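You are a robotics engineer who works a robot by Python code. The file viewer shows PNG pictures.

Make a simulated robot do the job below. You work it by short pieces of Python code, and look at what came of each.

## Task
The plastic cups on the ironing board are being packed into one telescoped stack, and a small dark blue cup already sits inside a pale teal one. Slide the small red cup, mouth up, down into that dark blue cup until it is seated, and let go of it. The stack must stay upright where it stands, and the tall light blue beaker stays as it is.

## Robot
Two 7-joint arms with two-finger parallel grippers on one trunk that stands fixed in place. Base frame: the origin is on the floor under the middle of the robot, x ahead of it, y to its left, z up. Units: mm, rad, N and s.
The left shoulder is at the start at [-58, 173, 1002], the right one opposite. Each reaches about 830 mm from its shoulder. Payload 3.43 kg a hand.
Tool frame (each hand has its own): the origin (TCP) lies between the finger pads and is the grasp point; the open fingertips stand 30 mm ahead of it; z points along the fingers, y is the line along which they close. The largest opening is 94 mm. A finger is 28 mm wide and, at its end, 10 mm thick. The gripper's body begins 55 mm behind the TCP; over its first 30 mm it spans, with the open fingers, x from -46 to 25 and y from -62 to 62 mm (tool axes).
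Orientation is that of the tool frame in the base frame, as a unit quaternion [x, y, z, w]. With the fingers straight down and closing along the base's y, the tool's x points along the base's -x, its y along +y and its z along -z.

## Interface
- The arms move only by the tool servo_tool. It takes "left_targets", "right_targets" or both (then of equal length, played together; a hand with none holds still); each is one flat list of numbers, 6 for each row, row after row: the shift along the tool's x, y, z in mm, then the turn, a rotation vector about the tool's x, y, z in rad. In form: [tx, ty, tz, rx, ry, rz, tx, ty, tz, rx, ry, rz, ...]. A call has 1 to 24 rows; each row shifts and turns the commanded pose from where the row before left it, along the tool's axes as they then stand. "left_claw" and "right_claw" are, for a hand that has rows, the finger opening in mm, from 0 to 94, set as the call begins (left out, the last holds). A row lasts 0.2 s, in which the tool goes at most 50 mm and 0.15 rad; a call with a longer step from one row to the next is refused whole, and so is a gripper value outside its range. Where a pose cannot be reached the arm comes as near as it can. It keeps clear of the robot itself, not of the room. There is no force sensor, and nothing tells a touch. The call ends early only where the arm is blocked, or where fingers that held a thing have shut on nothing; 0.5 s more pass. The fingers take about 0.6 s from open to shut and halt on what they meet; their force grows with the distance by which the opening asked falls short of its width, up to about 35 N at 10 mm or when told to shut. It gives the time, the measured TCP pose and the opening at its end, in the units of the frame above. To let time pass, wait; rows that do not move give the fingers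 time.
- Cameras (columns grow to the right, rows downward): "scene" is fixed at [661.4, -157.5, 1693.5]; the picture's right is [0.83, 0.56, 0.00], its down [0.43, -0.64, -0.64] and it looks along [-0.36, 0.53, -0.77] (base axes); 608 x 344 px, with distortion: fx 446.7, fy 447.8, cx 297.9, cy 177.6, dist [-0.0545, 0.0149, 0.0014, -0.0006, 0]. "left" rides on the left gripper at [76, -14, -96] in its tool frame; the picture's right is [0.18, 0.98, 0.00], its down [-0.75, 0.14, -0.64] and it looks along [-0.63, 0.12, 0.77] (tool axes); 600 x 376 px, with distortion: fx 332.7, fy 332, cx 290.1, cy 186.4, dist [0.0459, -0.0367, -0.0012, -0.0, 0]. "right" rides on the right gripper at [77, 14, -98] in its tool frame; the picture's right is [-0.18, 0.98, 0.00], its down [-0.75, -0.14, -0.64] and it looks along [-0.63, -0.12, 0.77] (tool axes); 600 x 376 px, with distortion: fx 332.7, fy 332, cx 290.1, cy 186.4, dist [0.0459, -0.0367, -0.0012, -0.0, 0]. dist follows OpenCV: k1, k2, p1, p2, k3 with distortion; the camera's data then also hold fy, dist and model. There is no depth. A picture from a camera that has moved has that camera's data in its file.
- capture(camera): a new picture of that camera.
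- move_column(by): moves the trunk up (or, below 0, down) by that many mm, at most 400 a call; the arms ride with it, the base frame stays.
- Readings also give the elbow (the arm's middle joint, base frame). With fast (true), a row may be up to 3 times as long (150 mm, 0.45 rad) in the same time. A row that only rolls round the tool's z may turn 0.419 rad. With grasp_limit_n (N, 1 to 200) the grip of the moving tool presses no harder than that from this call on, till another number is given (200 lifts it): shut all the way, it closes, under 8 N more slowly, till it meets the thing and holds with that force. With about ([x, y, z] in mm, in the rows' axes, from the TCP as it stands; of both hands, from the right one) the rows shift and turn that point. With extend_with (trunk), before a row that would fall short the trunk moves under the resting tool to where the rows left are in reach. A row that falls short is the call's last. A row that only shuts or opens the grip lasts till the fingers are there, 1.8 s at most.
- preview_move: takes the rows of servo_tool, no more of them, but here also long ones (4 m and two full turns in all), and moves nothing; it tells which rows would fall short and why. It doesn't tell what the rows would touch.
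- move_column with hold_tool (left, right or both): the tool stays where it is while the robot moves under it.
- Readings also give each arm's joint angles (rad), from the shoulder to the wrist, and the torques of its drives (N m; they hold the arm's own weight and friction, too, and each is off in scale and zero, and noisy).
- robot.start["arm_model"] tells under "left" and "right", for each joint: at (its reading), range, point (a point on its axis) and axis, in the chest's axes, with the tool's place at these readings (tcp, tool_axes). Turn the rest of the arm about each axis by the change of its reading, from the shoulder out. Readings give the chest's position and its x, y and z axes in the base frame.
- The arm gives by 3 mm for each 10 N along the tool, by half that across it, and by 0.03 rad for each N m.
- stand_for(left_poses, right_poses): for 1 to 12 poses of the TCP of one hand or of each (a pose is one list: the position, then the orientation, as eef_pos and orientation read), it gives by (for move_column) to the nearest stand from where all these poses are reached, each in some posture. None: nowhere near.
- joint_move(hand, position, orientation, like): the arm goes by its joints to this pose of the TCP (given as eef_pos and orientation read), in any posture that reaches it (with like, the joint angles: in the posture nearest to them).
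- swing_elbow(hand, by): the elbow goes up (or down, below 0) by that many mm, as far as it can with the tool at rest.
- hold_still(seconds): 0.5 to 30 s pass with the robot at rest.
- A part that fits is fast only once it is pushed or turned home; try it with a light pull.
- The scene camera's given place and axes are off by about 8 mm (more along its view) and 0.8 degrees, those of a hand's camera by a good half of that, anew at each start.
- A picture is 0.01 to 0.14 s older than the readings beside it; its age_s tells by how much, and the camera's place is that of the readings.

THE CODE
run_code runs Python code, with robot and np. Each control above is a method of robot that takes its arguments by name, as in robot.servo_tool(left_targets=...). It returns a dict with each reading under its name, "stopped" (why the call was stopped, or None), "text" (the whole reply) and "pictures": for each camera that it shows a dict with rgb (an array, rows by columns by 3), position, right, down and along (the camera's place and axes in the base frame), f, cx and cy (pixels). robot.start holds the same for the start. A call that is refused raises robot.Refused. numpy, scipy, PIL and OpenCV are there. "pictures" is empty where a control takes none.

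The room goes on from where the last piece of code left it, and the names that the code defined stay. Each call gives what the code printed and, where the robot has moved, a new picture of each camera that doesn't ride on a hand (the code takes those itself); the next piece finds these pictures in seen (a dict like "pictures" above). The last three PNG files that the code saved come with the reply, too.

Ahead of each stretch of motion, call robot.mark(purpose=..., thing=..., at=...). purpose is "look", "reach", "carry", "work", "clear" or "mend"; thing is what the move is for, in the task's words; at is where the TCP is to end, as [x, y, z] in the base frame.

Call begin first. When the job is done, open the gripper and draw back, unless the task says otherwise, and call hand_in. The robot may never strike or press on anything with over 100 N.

Request:
begin()

```text
The code runs in /workdir/runs/start0.
time: 0.0
left_eef_pos: [249.7, 349.1, 1154.5]
left_orientation: [0.0, 1.0, 0.0, 0.0]
left_width: 93.9
left_joint angles: [0.209, -0.182, 0.075, 1.491, -0.311, 1.63, -0.209]
left_joint torques: [-1.43, -5.31, 3.21, -8.5, 0.05, 0.04, -0.09]
left_elbow: [-34.7, 274.6, 1309.9]
right_eef_pos: [296.7, 17.9, 1155.3]
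right_orientation: [0.0, 1.0, 0.0, 0.0]
right_width: 94.0
right_joint angles: [-0.991, 0.339, -0.25, 1.285, -0.272, 1.658, 0.719]
right_joint torques: [-4.31, -8.52, 2.08, -5.2, 0.09, -0.05, 0.08]
right_elbow: [71.2, -165.6, 1298.8]
trunk travel left (down, up): [-279.0, 56.0]
chest position: [-88.2, -0.1, 1006.7]
chest axes: [[0.9896, 0.0, -0.1437], [0.0, 1.0, 0.0], [0.1437, 0.0, 0.9896]]
at 0 s; pictures: scene
```

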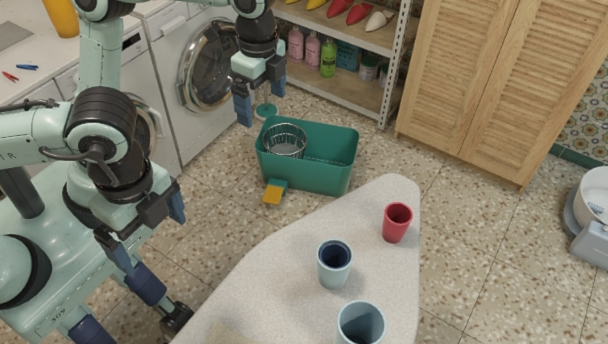

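```python
from PIL import Image
import cv2
print(robot.start.keys())
print(robot.start['text'])
print(robot.start['arm_model'])
P={}
for c in ['scene','left','right']:
    r=robot.capture(camera=c)
    p=r['pictures'][c]; P[c]=p
    print(c,{k:v for k,v in p.items() if k!='rgb'})
    im=Image.fromarray(p['rgb'])
    im.resize((im.width*2,im.height*2),Image.LANCZOS).save(c+'.png')
```

```text
dict_keys(['stopped', 'text', 'time', 'left_eef_pos', 'left_orientation', 'left_width', 'left_joint angles', 'left_joint torques', 'left_elbow', 'right_eef_pos', 'right_orientation', 'right_width', 'right_joint angles', 'right_joint torques', 'right_elbow', 'trunk travel left (down, up)', 'chest position', 'chest axes', 'pictures', 'arm_model'])
time: 0.0
left_eef_pos: [249.7, 349.1, 1154.5]
left_orientation: [0.0, 1.0, 0.0, 0.0]
left_width: 93.9
left_joint angles: [0.209, -0.182, 0.075, 1.491, -0.311, 1.63, -0.209]
left_joint torques: [-1.43, -5.31, 3.21, -8.5, 0.05, 0.04, -0.09]
left_elbow: [-34.7, 274.6, 1309.9]
right_eef_pos: [296.7, 17.9, 1155.3]
right_orientation: [0.0, 1.0, 0.0, 0.0]
right_width: 94.0
right_joint angles: [-0.991, 0.339, -0.25, 1.285, -0.272, 1.658, 0.719]
right_joint torques: [-4.31, -8.52, 2.08, -5.2, 0.09, -0.05, 0.08]
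right_elbow: [71.2, -165.6, 1298.8]
trunk travel left (down, up): [-279.0, 56.0]
chest position: [-88.2, -0.1, 1006.7]
chest axes: [[0.9896, 0.0, -0.1437], [0.0, 1.0, 0.0], [0.1437, 0.0, 0.9896]]
{'left': {'at': [0.20892, -0.18186, 0.07557, 1.49034, -0.3098, 1.63101, -0.20892], 'range': [[-2.25147, 2.25147], [-1.46608, 2.05949], [-2.56563, 2.56563], [0.03491, 2.56563], [-2.86234, 2.86234], [-2.00713, 2.00713], [-3.00197, 3.00197]], 'point': [[30.0, 119.2, -148.5], [30.0, 173.4, 0.0], [12.9, 202.7, 90.6], [7.6, 277.3, 306.4], [89.7, 307.2, 358.3], [283.5, 349.1, 398.7], [293.6, 349.1, 329.4]], 'axis': [[0.0, 0.3429, 0.9394], [-0.2073, 0.919, -0.3355], [0.1769, -0.302, -0.9368], [-0.1341, 0.9355, -0.3269], [-0.9577, -0.2072, -0.1999], [-0.2054, 0.9782, -0.0298], [-0.1437, -0.0001, 0.9896]], 'slides': [False, False, False, False, False, False, False], 'tcp': [313.0, 349.2, 195.8], 'tool_axes': [[-0.9896, -0.0001, -0.1437], [-0.0001, 1.0, 0.0001], [0.1437, 0.0001, -0.9896]]}, 'right': {'at': [-0.99222, 0.33807, -0.24923, 1.28491, -0.27279, 1.65824, 0.71925], 'range': [[-2.25147, 2.25147], [-1.46608, 2.05949], [-2.56563, 2.56563], [0.03491, 2.56563], [-2.86234, 2.86234], [-2.00713, 2.00713], [-3.00197, 3.00197]], 'point': [[30.0, -119.2, -148.5], [30.0, -173.4, 0.0], [47.5, -179.5, 94.9], [113.5, -168.7, 313.4], [182.1, -115.4, 366.2], [329.6, 17.5, 405.5], [339.7, 17.5, 336.3]], 'axis': [[0.0, 0.3429, -0.9394], [-0.8372, 0.5137, 0.1875], [0.1814, -0.0626, 0.9814], [-0.6841, 0.7089, 0.1717], [0.729, 0.6563, 0.1945], [-0.652, 0.7523, -0.0948], [0.1441, 0.0001, -0.9896]], 'slides': [False, False, False, False, False, False, False], 'tcp': [359.1, 17.5, 202.7], 'tool_axes': [[-0.9896, 0.0, -0.1441], [0.0, 1.0, 0.0001], [0.1441, 0.0001, -0.9896]]}}
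scene {'position': array([ 661.4, -157.5, 1693.5]), 'right': array([0.8296, 0.5583, 0.    ]), 'down': array([ 0.4296, -0.6384, -0.6386]), 'along': array([-0.3566,  0.5298, -0.7695]), 'f': 446.7, 'cx': 297.9, 'cy': 177.6, 'fy': 447.8, 'dist': array([-0.0545,  0.0149,  0.0014, -0.0006,  0.    ]), 'model': 'radial', 'age_s': 0.055}
left {'position': array([ 175.6,  334.4, 1251.7]), 'right': array([-0.1839,  0.983 , -0.0016]), 'down': array([0.7535, 0.142 , 0.6419]), 'along': array([ 0.6312,  0.1168, -0.7668]), 'f': 332.7, 'cx': 290.1, 'cy': 186.4, 'fy': 332.0, 'dist': array([ 0.0459, -0.0367, -0.0012, -0.    ,  0.    ]), 'model': 'radial', 'age_s': 0.031}
right {'position': array([ 220.9,   32.6, 1253.3]), 'right': array([0.1838, 0.983 , 0.0012]), 'down': array([ 0.7525, -0.1414,  0.6433]), 'along': array([ 0.6324, -0.1173, -0.7657]), 'f': 332.7, 'cx': 290.1, 'cy': 186.4, 'fy': 332.0, 'dist': array([ 0.0459, -0.0367, -0.0012, -0.    ,  0.    ]), 'model': 'radial', 'age_s': 0.042}
at 0 s; pictures: scene.png, left.png, right.png
```

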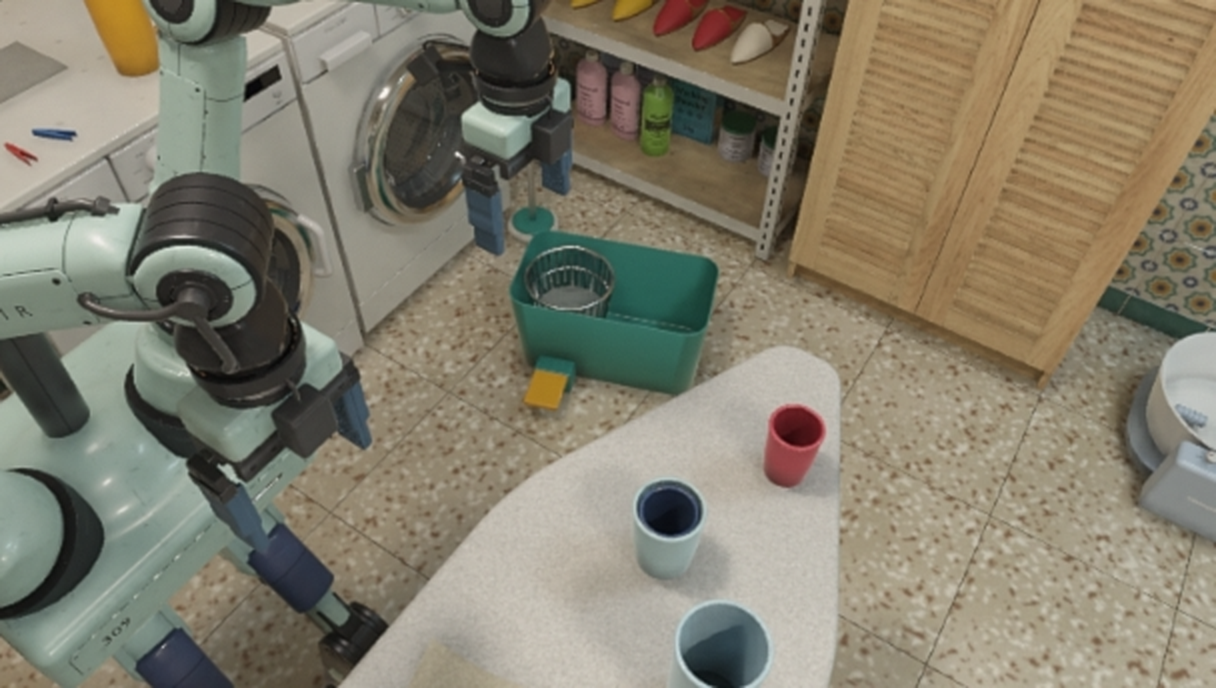

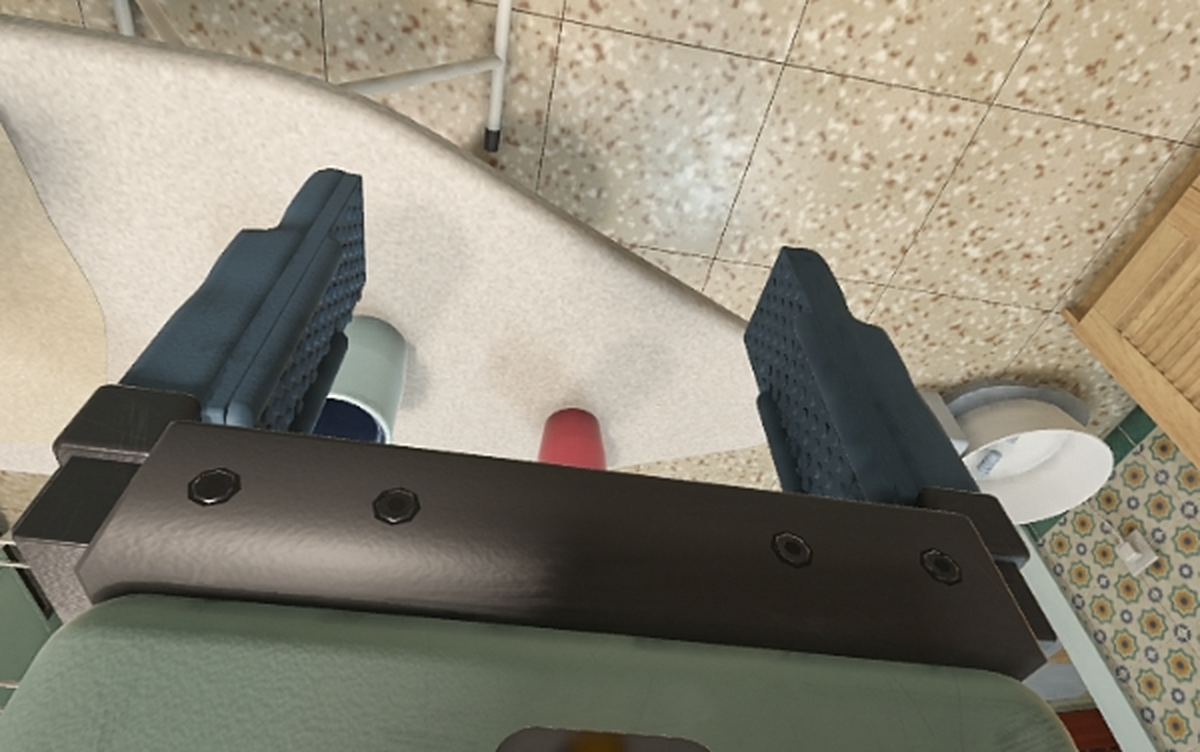

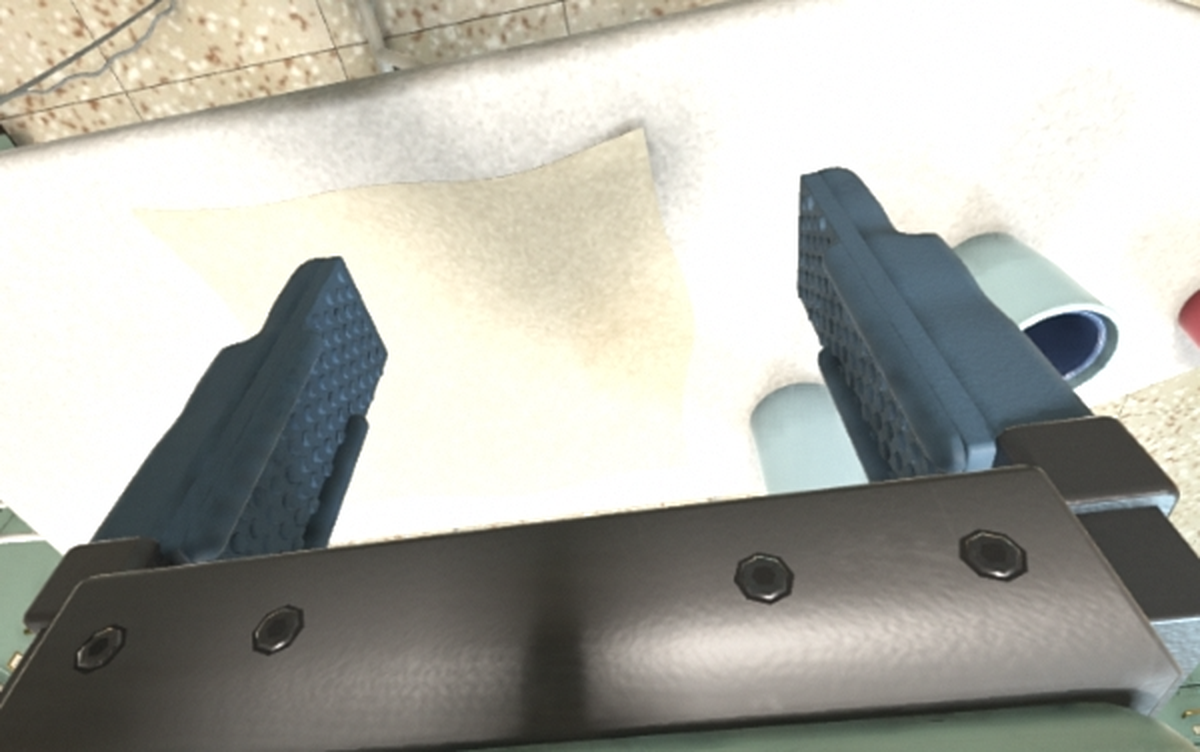

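```python
def crop(p,box,s,name):
    im=Image.fromarray(p['rgb']).crop(box)
    im=im.resize((im.width*s,im.height*s),Image.BICUBIC); im.save(name); return im
crop(P['scene'],(300,190,430,344),7,'a.png')
crop(P['left'],(140,140,320,250),6,'b.png')
crop(P['right'],(460,100,600,220),7,'c.png')
```

```text
at 0 s; pictures: a.png, b.png, c.png
```

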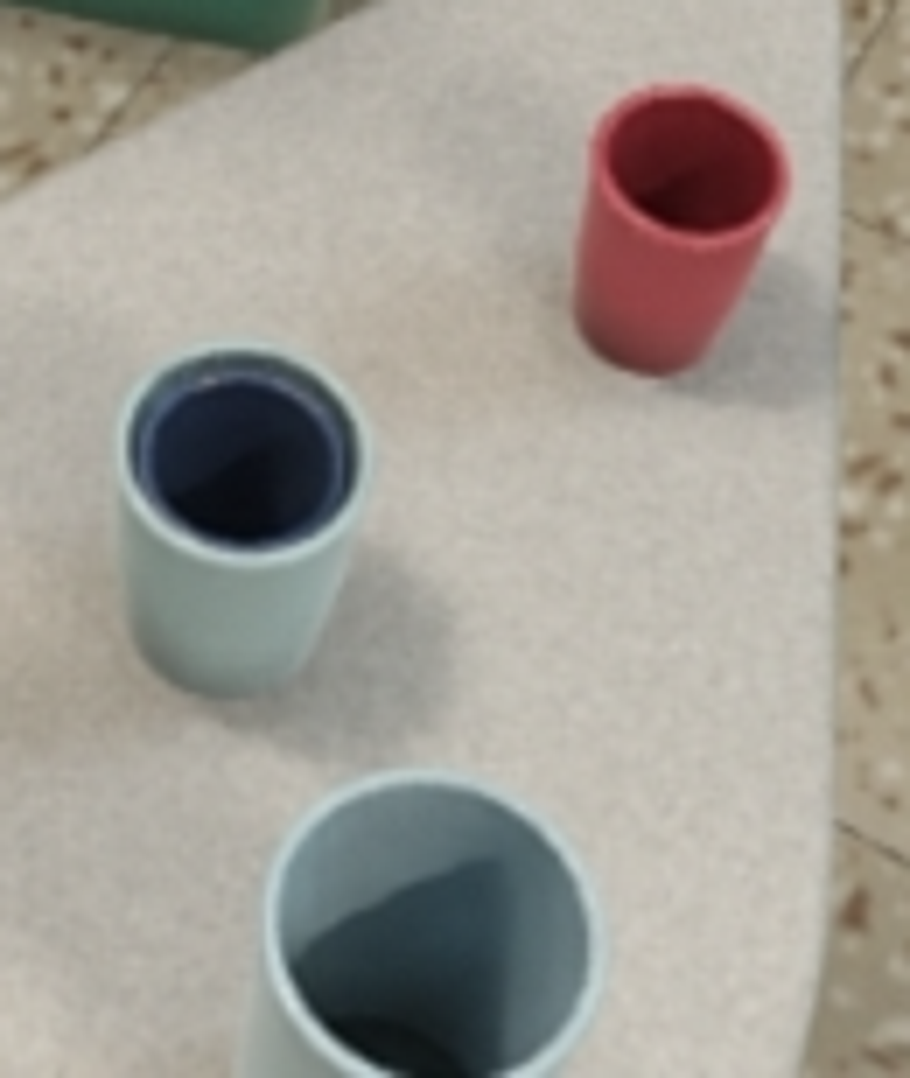

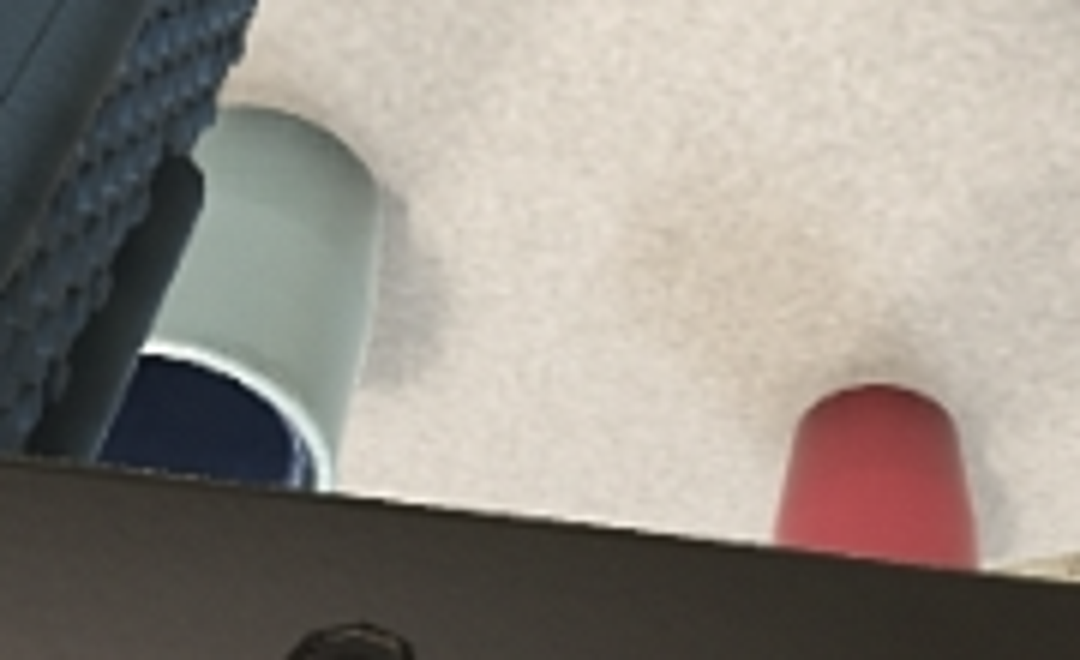

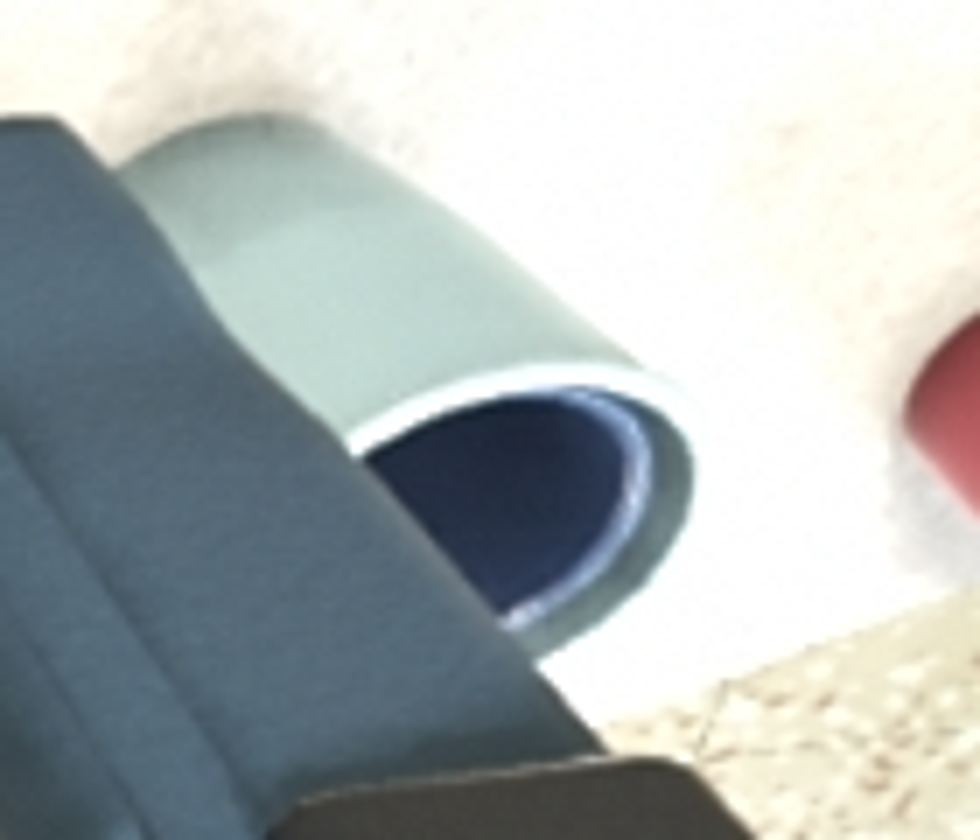

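```python
from scipy.optimize import least_squares
from scipy.spatial.transform import Rotation as Rot
def Kof(p): return np.array([[p['f'],0,p['cx']],[0,p['fy'],p['cy']],[0,0,1.]])
def Rof(p): return np.array([p['right'],p['down'],p['along']])
def ray(p,uv):
    uv=np.array(uv,float).reshape(-1,1,2)
    n=cv2.undistortPoints(uv,Kof(p),np.array(p['dist'],float)).reshape(-1,2)
    d=np.c_[n,np.ones(len(n))]@Rof(p)
    return d/np.linalg.norm(d,axis=1)[:,None]
def proj(p,X):
    X=np.array(X,float).reshape(-1,3)
    c=(X-p['position'])@Rof(p).T
    return cv2.projectPoints(c,np.zeros(3),np.zeros(3),Kof(p),np.array(p['dist'],float))[0].reshape(-1,2)
def onz(p,uv,z):
    d=ray(p,uv); t=(z-p['position'][2])/d[:,2]
    return p['position']+d*t[:,None]
def un(pts,box,s): return (np.array(pts,float)+0.5)/s-0.5+np.array(box[:2])
A=lambda q:un(q,(300,190),7); B=lambda q:un(q,(140,140),6); C=lambda q:un(q,(460,100),7)
teal_rim={'scene':A([(116,450),(135,385),(180,350),(240,338),(310,357),(355,402),(371,460),(352,520),(310,553),(250,566),(185,550),(135,507)]),
 'left':B([(145,340),(200,345),(260,373),(305,415),(330,465)]),
 'right':C([(350,435),(420,397),(500,370),(570,360),(640,372),(690,410)])}
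teal_base={'scene':A([(135,650),(170,683),(225,697),(270,690),(300,665)]),
 'left':B([(222,107),(260,106),(310,120),(350,148),(375,182)]),
 'right':C([(125,168),(170,137),(220,118),(270,112),(310,120)])}
red_rim={'scene':A([(590,160),(605,117),(640,90),(680,83),(740,98),(777,135),(790,180),(775,222),(740,245),(700,250),(640,232),(605,200)])}
red_base={'scene':A([(577,325),(600,357),(650,376),(690,368),(705,350)]),
 'left':B([(800,420),(830,394),(875,383),(920,393),(950,420)]),
 'right':C([(975,317),(935,352),(910,390),(906,420)])}
bk_rim={'scene':A([(265,910),(290,830),(350,781),(420,768),(510,793),(580,860),(606,945),(590,1020),(300,1015)])}
def cres(obs,x,y,z,r):
    o=[]
    for c,uv in obs.items():
        X=onz(P[c],uv,z); o+=list(np.hypot(X[:,0]-x,X[:,1]-y)-r)
    return o
for n,o in [('tr',teal_rim),('tb',teal_base),('rb',red_base)]:
    s=least_squares(lambda v:cres(o,*v),[530,200 if n!='rb' else 370,880,30]); print(n,s.x.round(1),np.std(s.fun).round(2))
def f(v):
    tx,ty,z0,th,tr,tb,rx,ry,rh,rr,rb=v
    return cres(teal_rim,tx,ty,z0+th,tr)+cres(teal_base,tx,ty,z0,tb)+cres(red_rim,rx,ry,z0+rh,rr)+cres(red_base,rx,ry,z0,rb)
s=least_squares(f,[500,220,850,90,35,28,550,370,80,28,22]); print(s.x.round(1),np.std(s.fun))
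```

```text
tr [485.4 233.3 967.2  34.2] 5.08
tb [ 549716.2 -185959.7     842.7  579931.3] 9.12
rb [542.4 390.  866.8  18. ] 5.05
[487.2 233.6 871.6  94.9  34.6  24.8 539.6 387.6  82.9  29.1  18.1] 4.952826513872506
at 0 s; pictures: none, as the robot has not moved
```

```python
R0=Rot.from_quat([0,1,0,0])
def ori(yaw,tilt):
    # fingers lean forward (away from robot) by tilt, heading yaw (deg)
    return Rot.from_euler('z',yaw,degrees=True)*Rot.from_euler('y',-tilt,degrees=True)*R0
print(ori(0,20).as_matrix().round(2))
def row(p0,Ra,p1,Rb):
    return list(Ra.inv().apply(np.array(p1,float)-np.array(p0,float)))+list((Ra.inv()*Rb).as_rotvec())
p0=np.array(robot.start['left_eef_pos'])
for yaw,tilt in [(15,0),(15,10),(15,15),(15,20),(15,30)]:
    Rg=ori(yaw,tilt); zt=Rg.apply([0,0,1])
    W=[np.array(w)-zt*18 for w in [(540,388,1020),(540,388,953),(540,388,1050),(487,233,1075),(487,233,980)]]
    rows=[];pp,RR=p0,R0
    for w in W:
        rows+=row(pp,RR,w,Rg);pp,RR=w,Rg
    print(yaw,tilt,robot.preview_move(left_targets=[float(x) for x in rows])['text'])
    print('  stand',robot.stand_for(left_poses=[[float(x) for x in list(w)+list(Rg.as_quat())] for w in W])['text'])
```

```text
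[[-0.94  0.    0.34]
 [ 0.    1.    0.  ]
 [-0.34  0.   -0.94]]
15 0 left hand would fall short: row 1, 2, 3, 4 (row 1: the arm is stretched; short by 78.0 mm and 0.07 rad; another posture of the arm reaches the last pose; with extend_with the robot looks for a place from which the rows are in reach)
  stand by: None
15 10 left hand would fall short: row 1, 2, 3, 4 (row 1: the arm is stretched; short by 29.0 mm and 0.035 rad; another posture of the arm reaches the last pose; with extend_with the robot looks for a place from which the rows are in reach)
  stand by: None
15 15 left hand would fall short: row 3 (row 3: the arm is stretched; short by 25.0 mm and 0.0 rad; another posture of the arm reaches the last pose; with extend_with the robot looks for a place from which the rows are in reach)
  stand by: None
15 20 every row is in reach
  stand by: None
15 30 every row is in reach
  stand by: 0.0
at 0 s; pictures: scene
```

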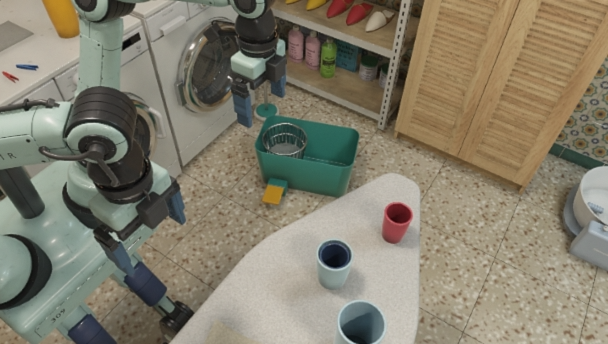

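```python
crop(P['left'],(90,70,200,230),6,'a.png')
crop(P['left'],(360,110,470,260),6,'b.png')
crop(P['scene'],(215,40,305,140),9,'c.png')
```

```text
at 0 s; pictures: a.png, b.png, c.png
```

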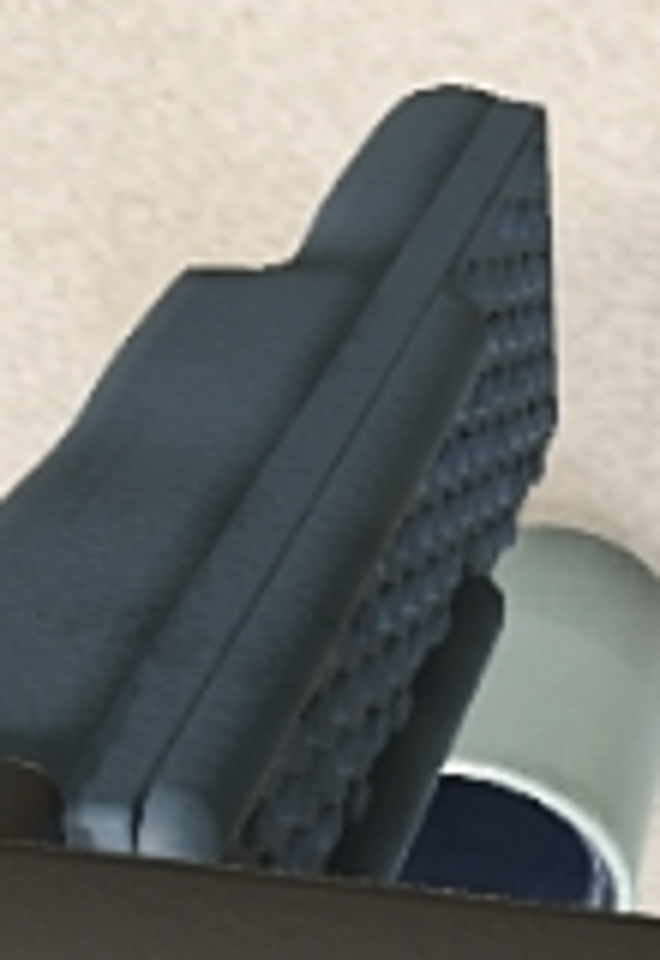

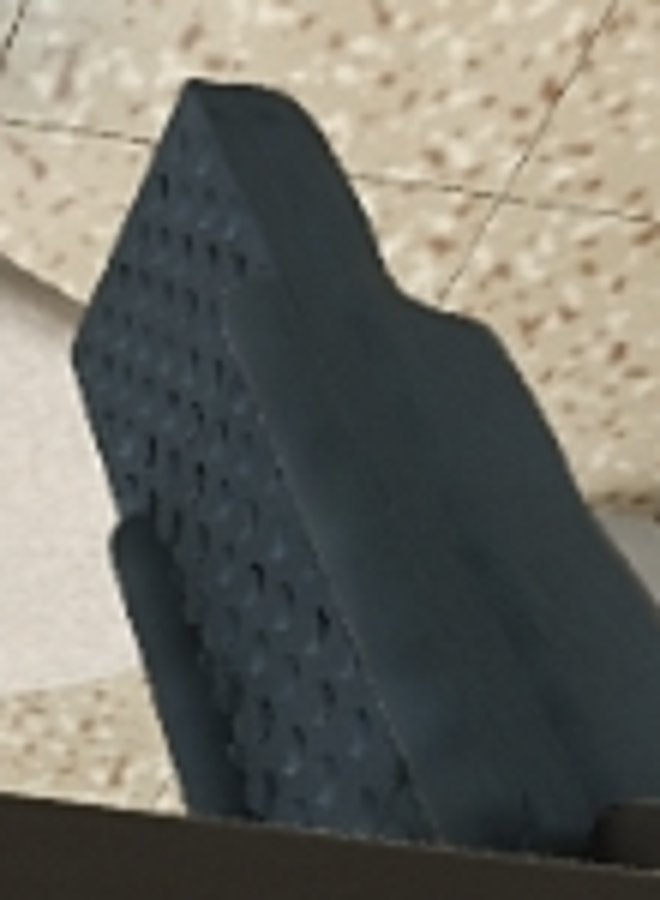

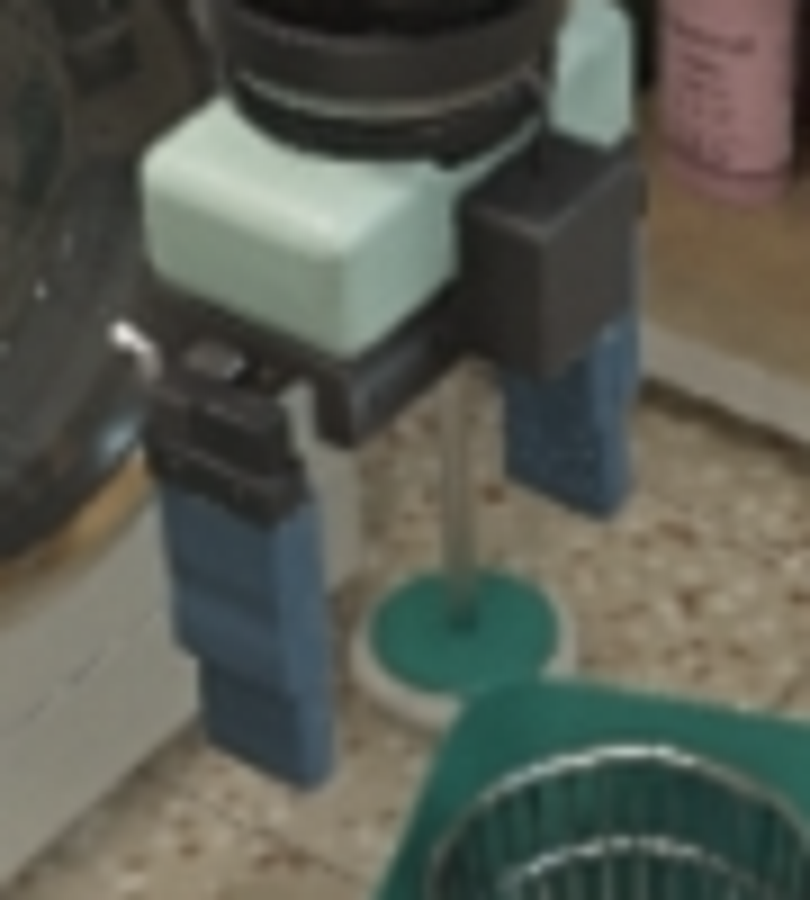

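```python
st=robot.start
def tool2base(r,X,h='left'):
    return np.array(r[h+'_eef_pos'])+Rot.from_quat(r[h+'_orientation']).apply(X)
corn=np.array([(14,-47,30),(-14,-47,30),(14,47,30),(-14,47,30)],float)
obs_c=np.r_[un([(543,105),(557,425)],(90,70),6),un([(190,80),(72,355)],(360,110),6)]
print(proj(P['left'],tool2base(st,corn)).round(1)); print(obs_c.round(1))
Rt=Rot.from_quat(st['left_orientation'])
d=Rt.inv().apply(ray(P['left'],obs_c)); o=Rt.inv().apply(P['left']['position']-st['left_eef_pos'])
print(o)
for di,y in zip(d,corn[:,1]): print((o+di*(y-o[1])/di[1]).round(1), (o+di*(30-o[2])/di[2]).round(1))
from PIL import ImageDraw
def overlay(p,box,s,name,lines,cols=None):
    im=crop(p,box,s,name); dr=ImageDraw.Draw(im)
    for i,L in enumerate(lines):
        uv=(proj(p,L)-np.array(box[:2])+0.5)*s-0.5
        dr.line([tuple(u) for u in uv],fill=(cols[i] if cols else (255,255,0)),width=1)
    im.save(name)
def tips(r,h):
    w=r[h+'_width']/2
    return [tool2base(r,[(14,s*w,30),(-14,s*w,30),(-14,s*(w+10),30),(14,s*(w+10),30),(14,s*w,30)],h) for s in(-1,1)]
overlay(P['scene'],(215,40,305,140),9,'a.png',tips(st,'left'))
overlay(P['scene'],(90,170,200,290),8,'b.png',tips(st,'right'))
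```

```text
[[181.6  82.2]
 [183.2 142. ]
 [407.  121.7]
 [383.1 172.9]]
[[180.1  87.1]
 [182.4 140.4]
 [391.2 122.9]
 [371.6 168.8]]
[ 74.1 -14.7 -97.2]
[ 13.1 -47.   27.5] [ 11.9 -47.6  30. ]
[-12.4 -47.   28.7] [-13.2 -47.3  30. ]
[ 5.1 47.  44.6] [12.2 40.7 30. ]
[-22.4  47.   44.3] [-12.7  40.8  30. ]
at 0 s; pictures: a.png, b.png
```

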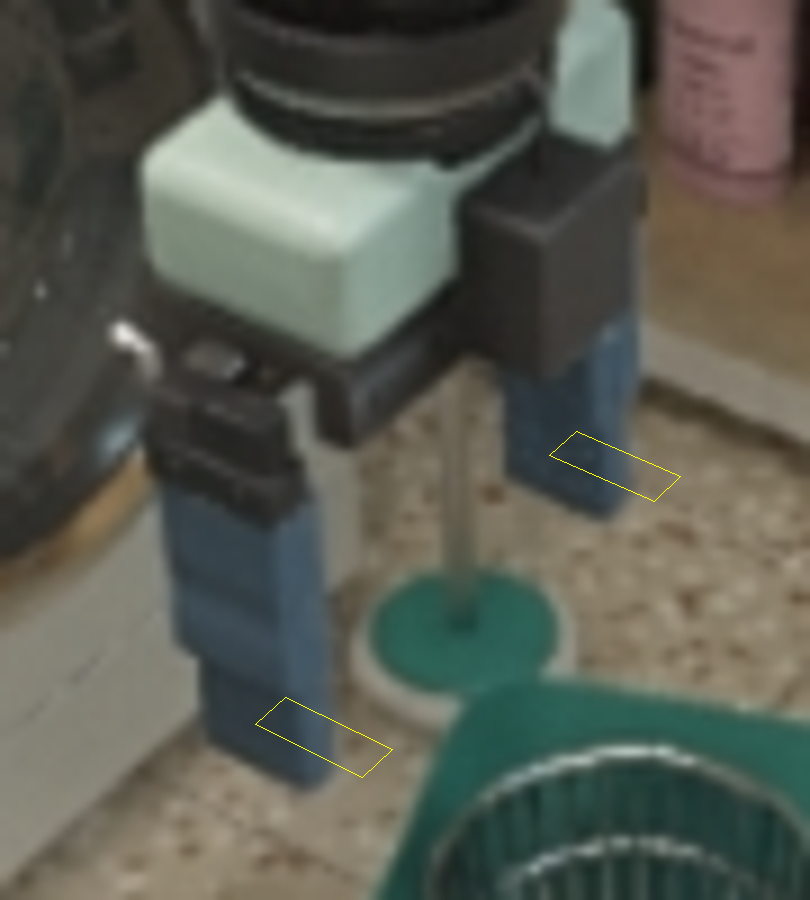

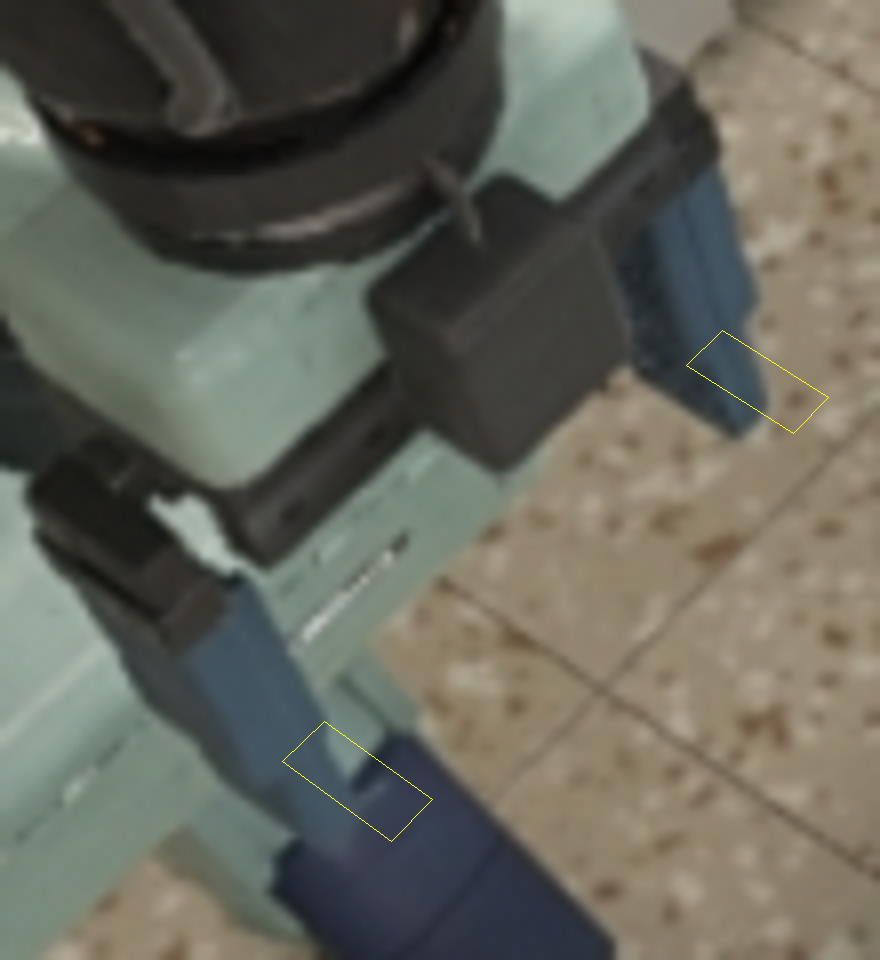

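```python
CAM_T=o.copy(); CAM_R=Rof(P['left'])@Rt.as_matrix()   # rows: cam axes in tool
def simcam(pos,R):
    p=dict(P['left']); p['position']=np.array(pos)+R.apply(CAM_T); M=CAM_R@R.as_matrix().T
    p['right'],p['down'],p['along']=M; return p
def circ(x,y,z,r,n=48):
    a=np.linspace(0,2*np.pi,n+1); return np.c_[x+r*np.cos(a),y+r*np.sin(a),np.full(n+1,z)]
for z in(980,1000,1020):
    s=least_squares(lambda v:cres(bk_rim,v[0],v[1],z,v[2]),[550,100,40]);print(z,s.x.round(1))
objs=[circ(492,236,966,34),circ(492,236,871,25),circ(547,391,953,28),circ(547,391,871,19)]
for nm,pos,yw,tl in [('a',(400,360,1085),5,15),('b',(450,370,1060),5,22),('c',(490,380,1030),8,28)]:
    overlay(simcam(pos,ori(yw,tl)),(0,0,600,376),1,nm+'.png',objs,[(0,0,255)]*2+[(255,0,0)]*2)
for yaw,tilt in [(0,25),(10,25),(20,25),(0,30),(10,30),(20,30)]:
    Rg=ori(yaw,tilt); zt=Rg.apply([0,0,1])
    W=[np.array(w)-zt*19 for w in [(547,391,953),(547,391,1020),(520,310,1065),(492,236,1065),(492,236,980)]]
    rows=[];pp,RR=p0,R0
    for w in W:
        rows+=row(pp,RR,w,Rg);pp,RR=w,Rg
    print(yaw,tilt,robot.preview_move(left_targets=[float(x) for x in rows])['text'], robot.stand_for(left_poses=[[float(x) for x in list(w)+list(Rg.as_quat())] for w in W])['text'])
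```

```text
980 [589.7 137.1  39.9]
1000 [591.7 128.8  38.8]
1020 [593.8 120.6  37.7]
0 25 every row is in reach by: None
10 25 every row is in reach by: 0.0
20 25 every row is in reach by: 0.0
0 30 every row is in reach by: 0.0
10 30 every row is in reach by: 0.0
20 30 every row is in reach by: 0.0
at 0 s; pictures: scene, a.png, b.png, c.png
```

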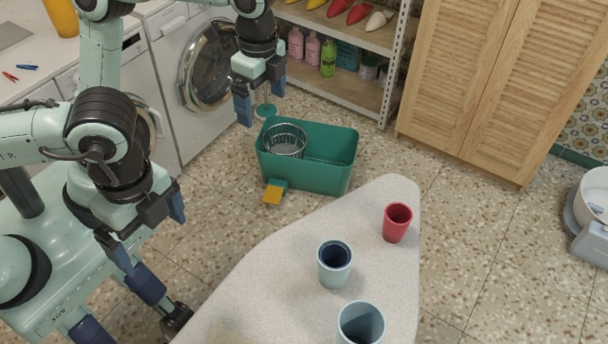

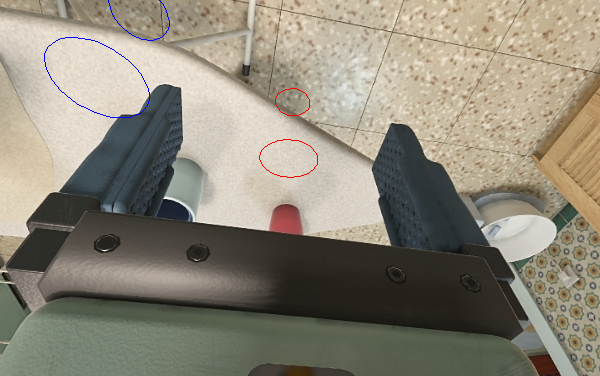

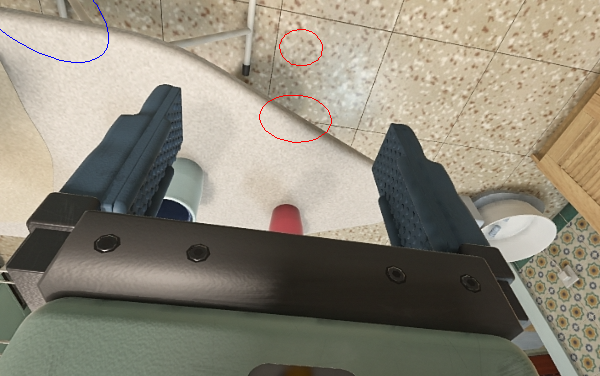

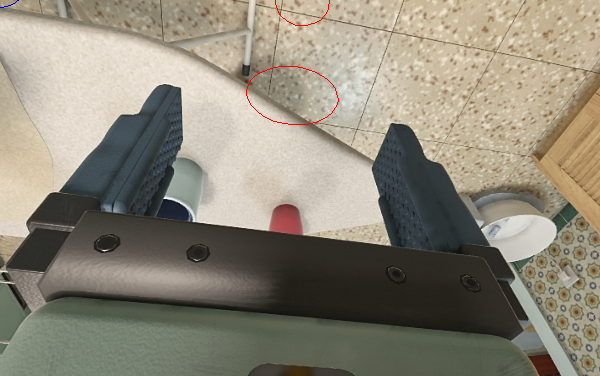

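```python
from scipy.spatial.transform import Slerp
from scipy.interpolate import CubicSpline, PchipInterpolator
cmd={'p':p0.copy(),'R':R0}
def rows_of(poses):
    rows=[];pp,RR=cmd['p'],cmd['R']
    for p,R in poses:
        rows+=row(pp,RR,p,R);pp,RR=np.array(p,float),R
    return [float(x) for x in rows]
def line(p1,R1,n,ease=True):
    t=np.arange(1,n+1)/n
    if ease: t=0.5*t+0.5*(3*t**2-2*t**3)
    sl=Slerp([0,1],Rot.concatenate([cmd['R'],R1]))
    return [(cmd['p']+(np.array(p1,float)-cmd['p'])*u,sl(min(u,1.0))) for u in t]
def go(poses,**kw):
    r=robot.servo_tool(left_targets=rows_of(poses),**kw)
    cmd['p'],cmd['R']=np.array(poses[-1][0],float),poses[-1][1]
    print('stopped',r['stopped'],'t',r['time'],'cmd',cmd['p'].round(1),'meas',r['left_eef_pos'],'dR',(Rot.from_quat(r['left_orientation'])*cmd['R'].inv()).as_rotvec().round(4),'w',r['left_width'])
    print(r['left_joint angles'],r['left_joint torques'],r['chest position'],r['right_eef_pos'])
    return r
V=[{'r':st,**P}]
def snap():
    v={}
    for c in ['scene','left','right']:
        r=robot.capture(camera=c); v[c]=r['pictures'][c]
        # average a few frames against the grain
        v[c]['rgb']=np.mean([v[c]['rgb']]+[robot.capture(camera=c)['pictures'][c]['rgb'] for _ in range(2)],axis=0).round().astype(np.uint8)
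    v['r']=r; V.append(v); return v
robot.mark(purpose='reach',thing='small red cup',at=[539,390,970])
r=go(line((405,362,1085),ori(5,15),7))
v=snap(); print(v['r']['text'])
crop(v['left'],(0,0,600,376),2,'a.png')
```

```text
stopped None t 2.0 cmd [ 405.  362. 1085.] meas [404.6, 361.2, 1086.6] dR [ 0.0006  0.001  -0.0004] w 93.9
[0.208, 0.131, 0.063, 1.339, -0.307, 1.213, -0.091] [-2.97, -8.75, 3.57, -8.85, 0.01, -0.28, -0.05] [-88.2, -0.1, 1006.7] [296.6, 17.9, 1155.3]
taken
at 2 s; pictures: scene, a.png
```

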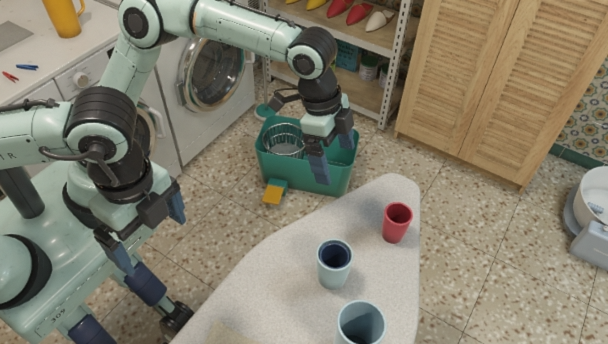

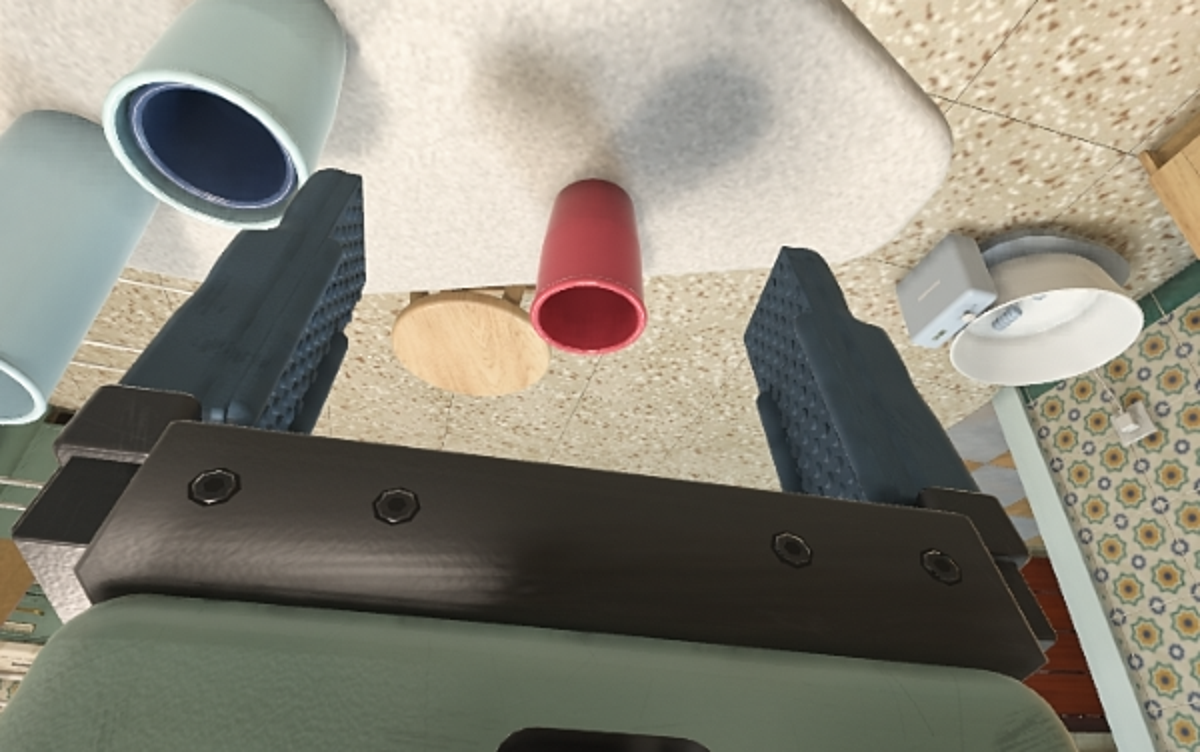

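```python
V[1]['r']=r
print(v['left']['position'], Rot.from_quat(r['left_orientation']).inv().apply(v['left']['position']-r['left_eef_pos']))
print((Rof(v['left'])@Rot.from_quat(r['left_orientation']).as_matrix()).round(4),CAM_R.round(4))
crop(v['left'],(40,0,190,125),7,'a.png')
crop(v['left'],(250,80,340,185),9,'b.png')
overlay(v['scene'],(290,110,370,195),10,'c.png',tips(r,'left'))
```

```text
[ 309.   337.9 1158.3] [ 75.47082167 -14.87166594 -94.3722874 ]
[[ 0.1836  0.983   0.001 ]
 [-0.753   0.1412 -0.6428]
 [-0.6319  0.1174  0.7661]] [[ 0.1839  0.983   0.0016]
 [-0.7535  0.142  -0.6419]
 [-0.6312  0.1168  0.7668]]
at 2 s; pictures: a.png, b.png, c.png
```

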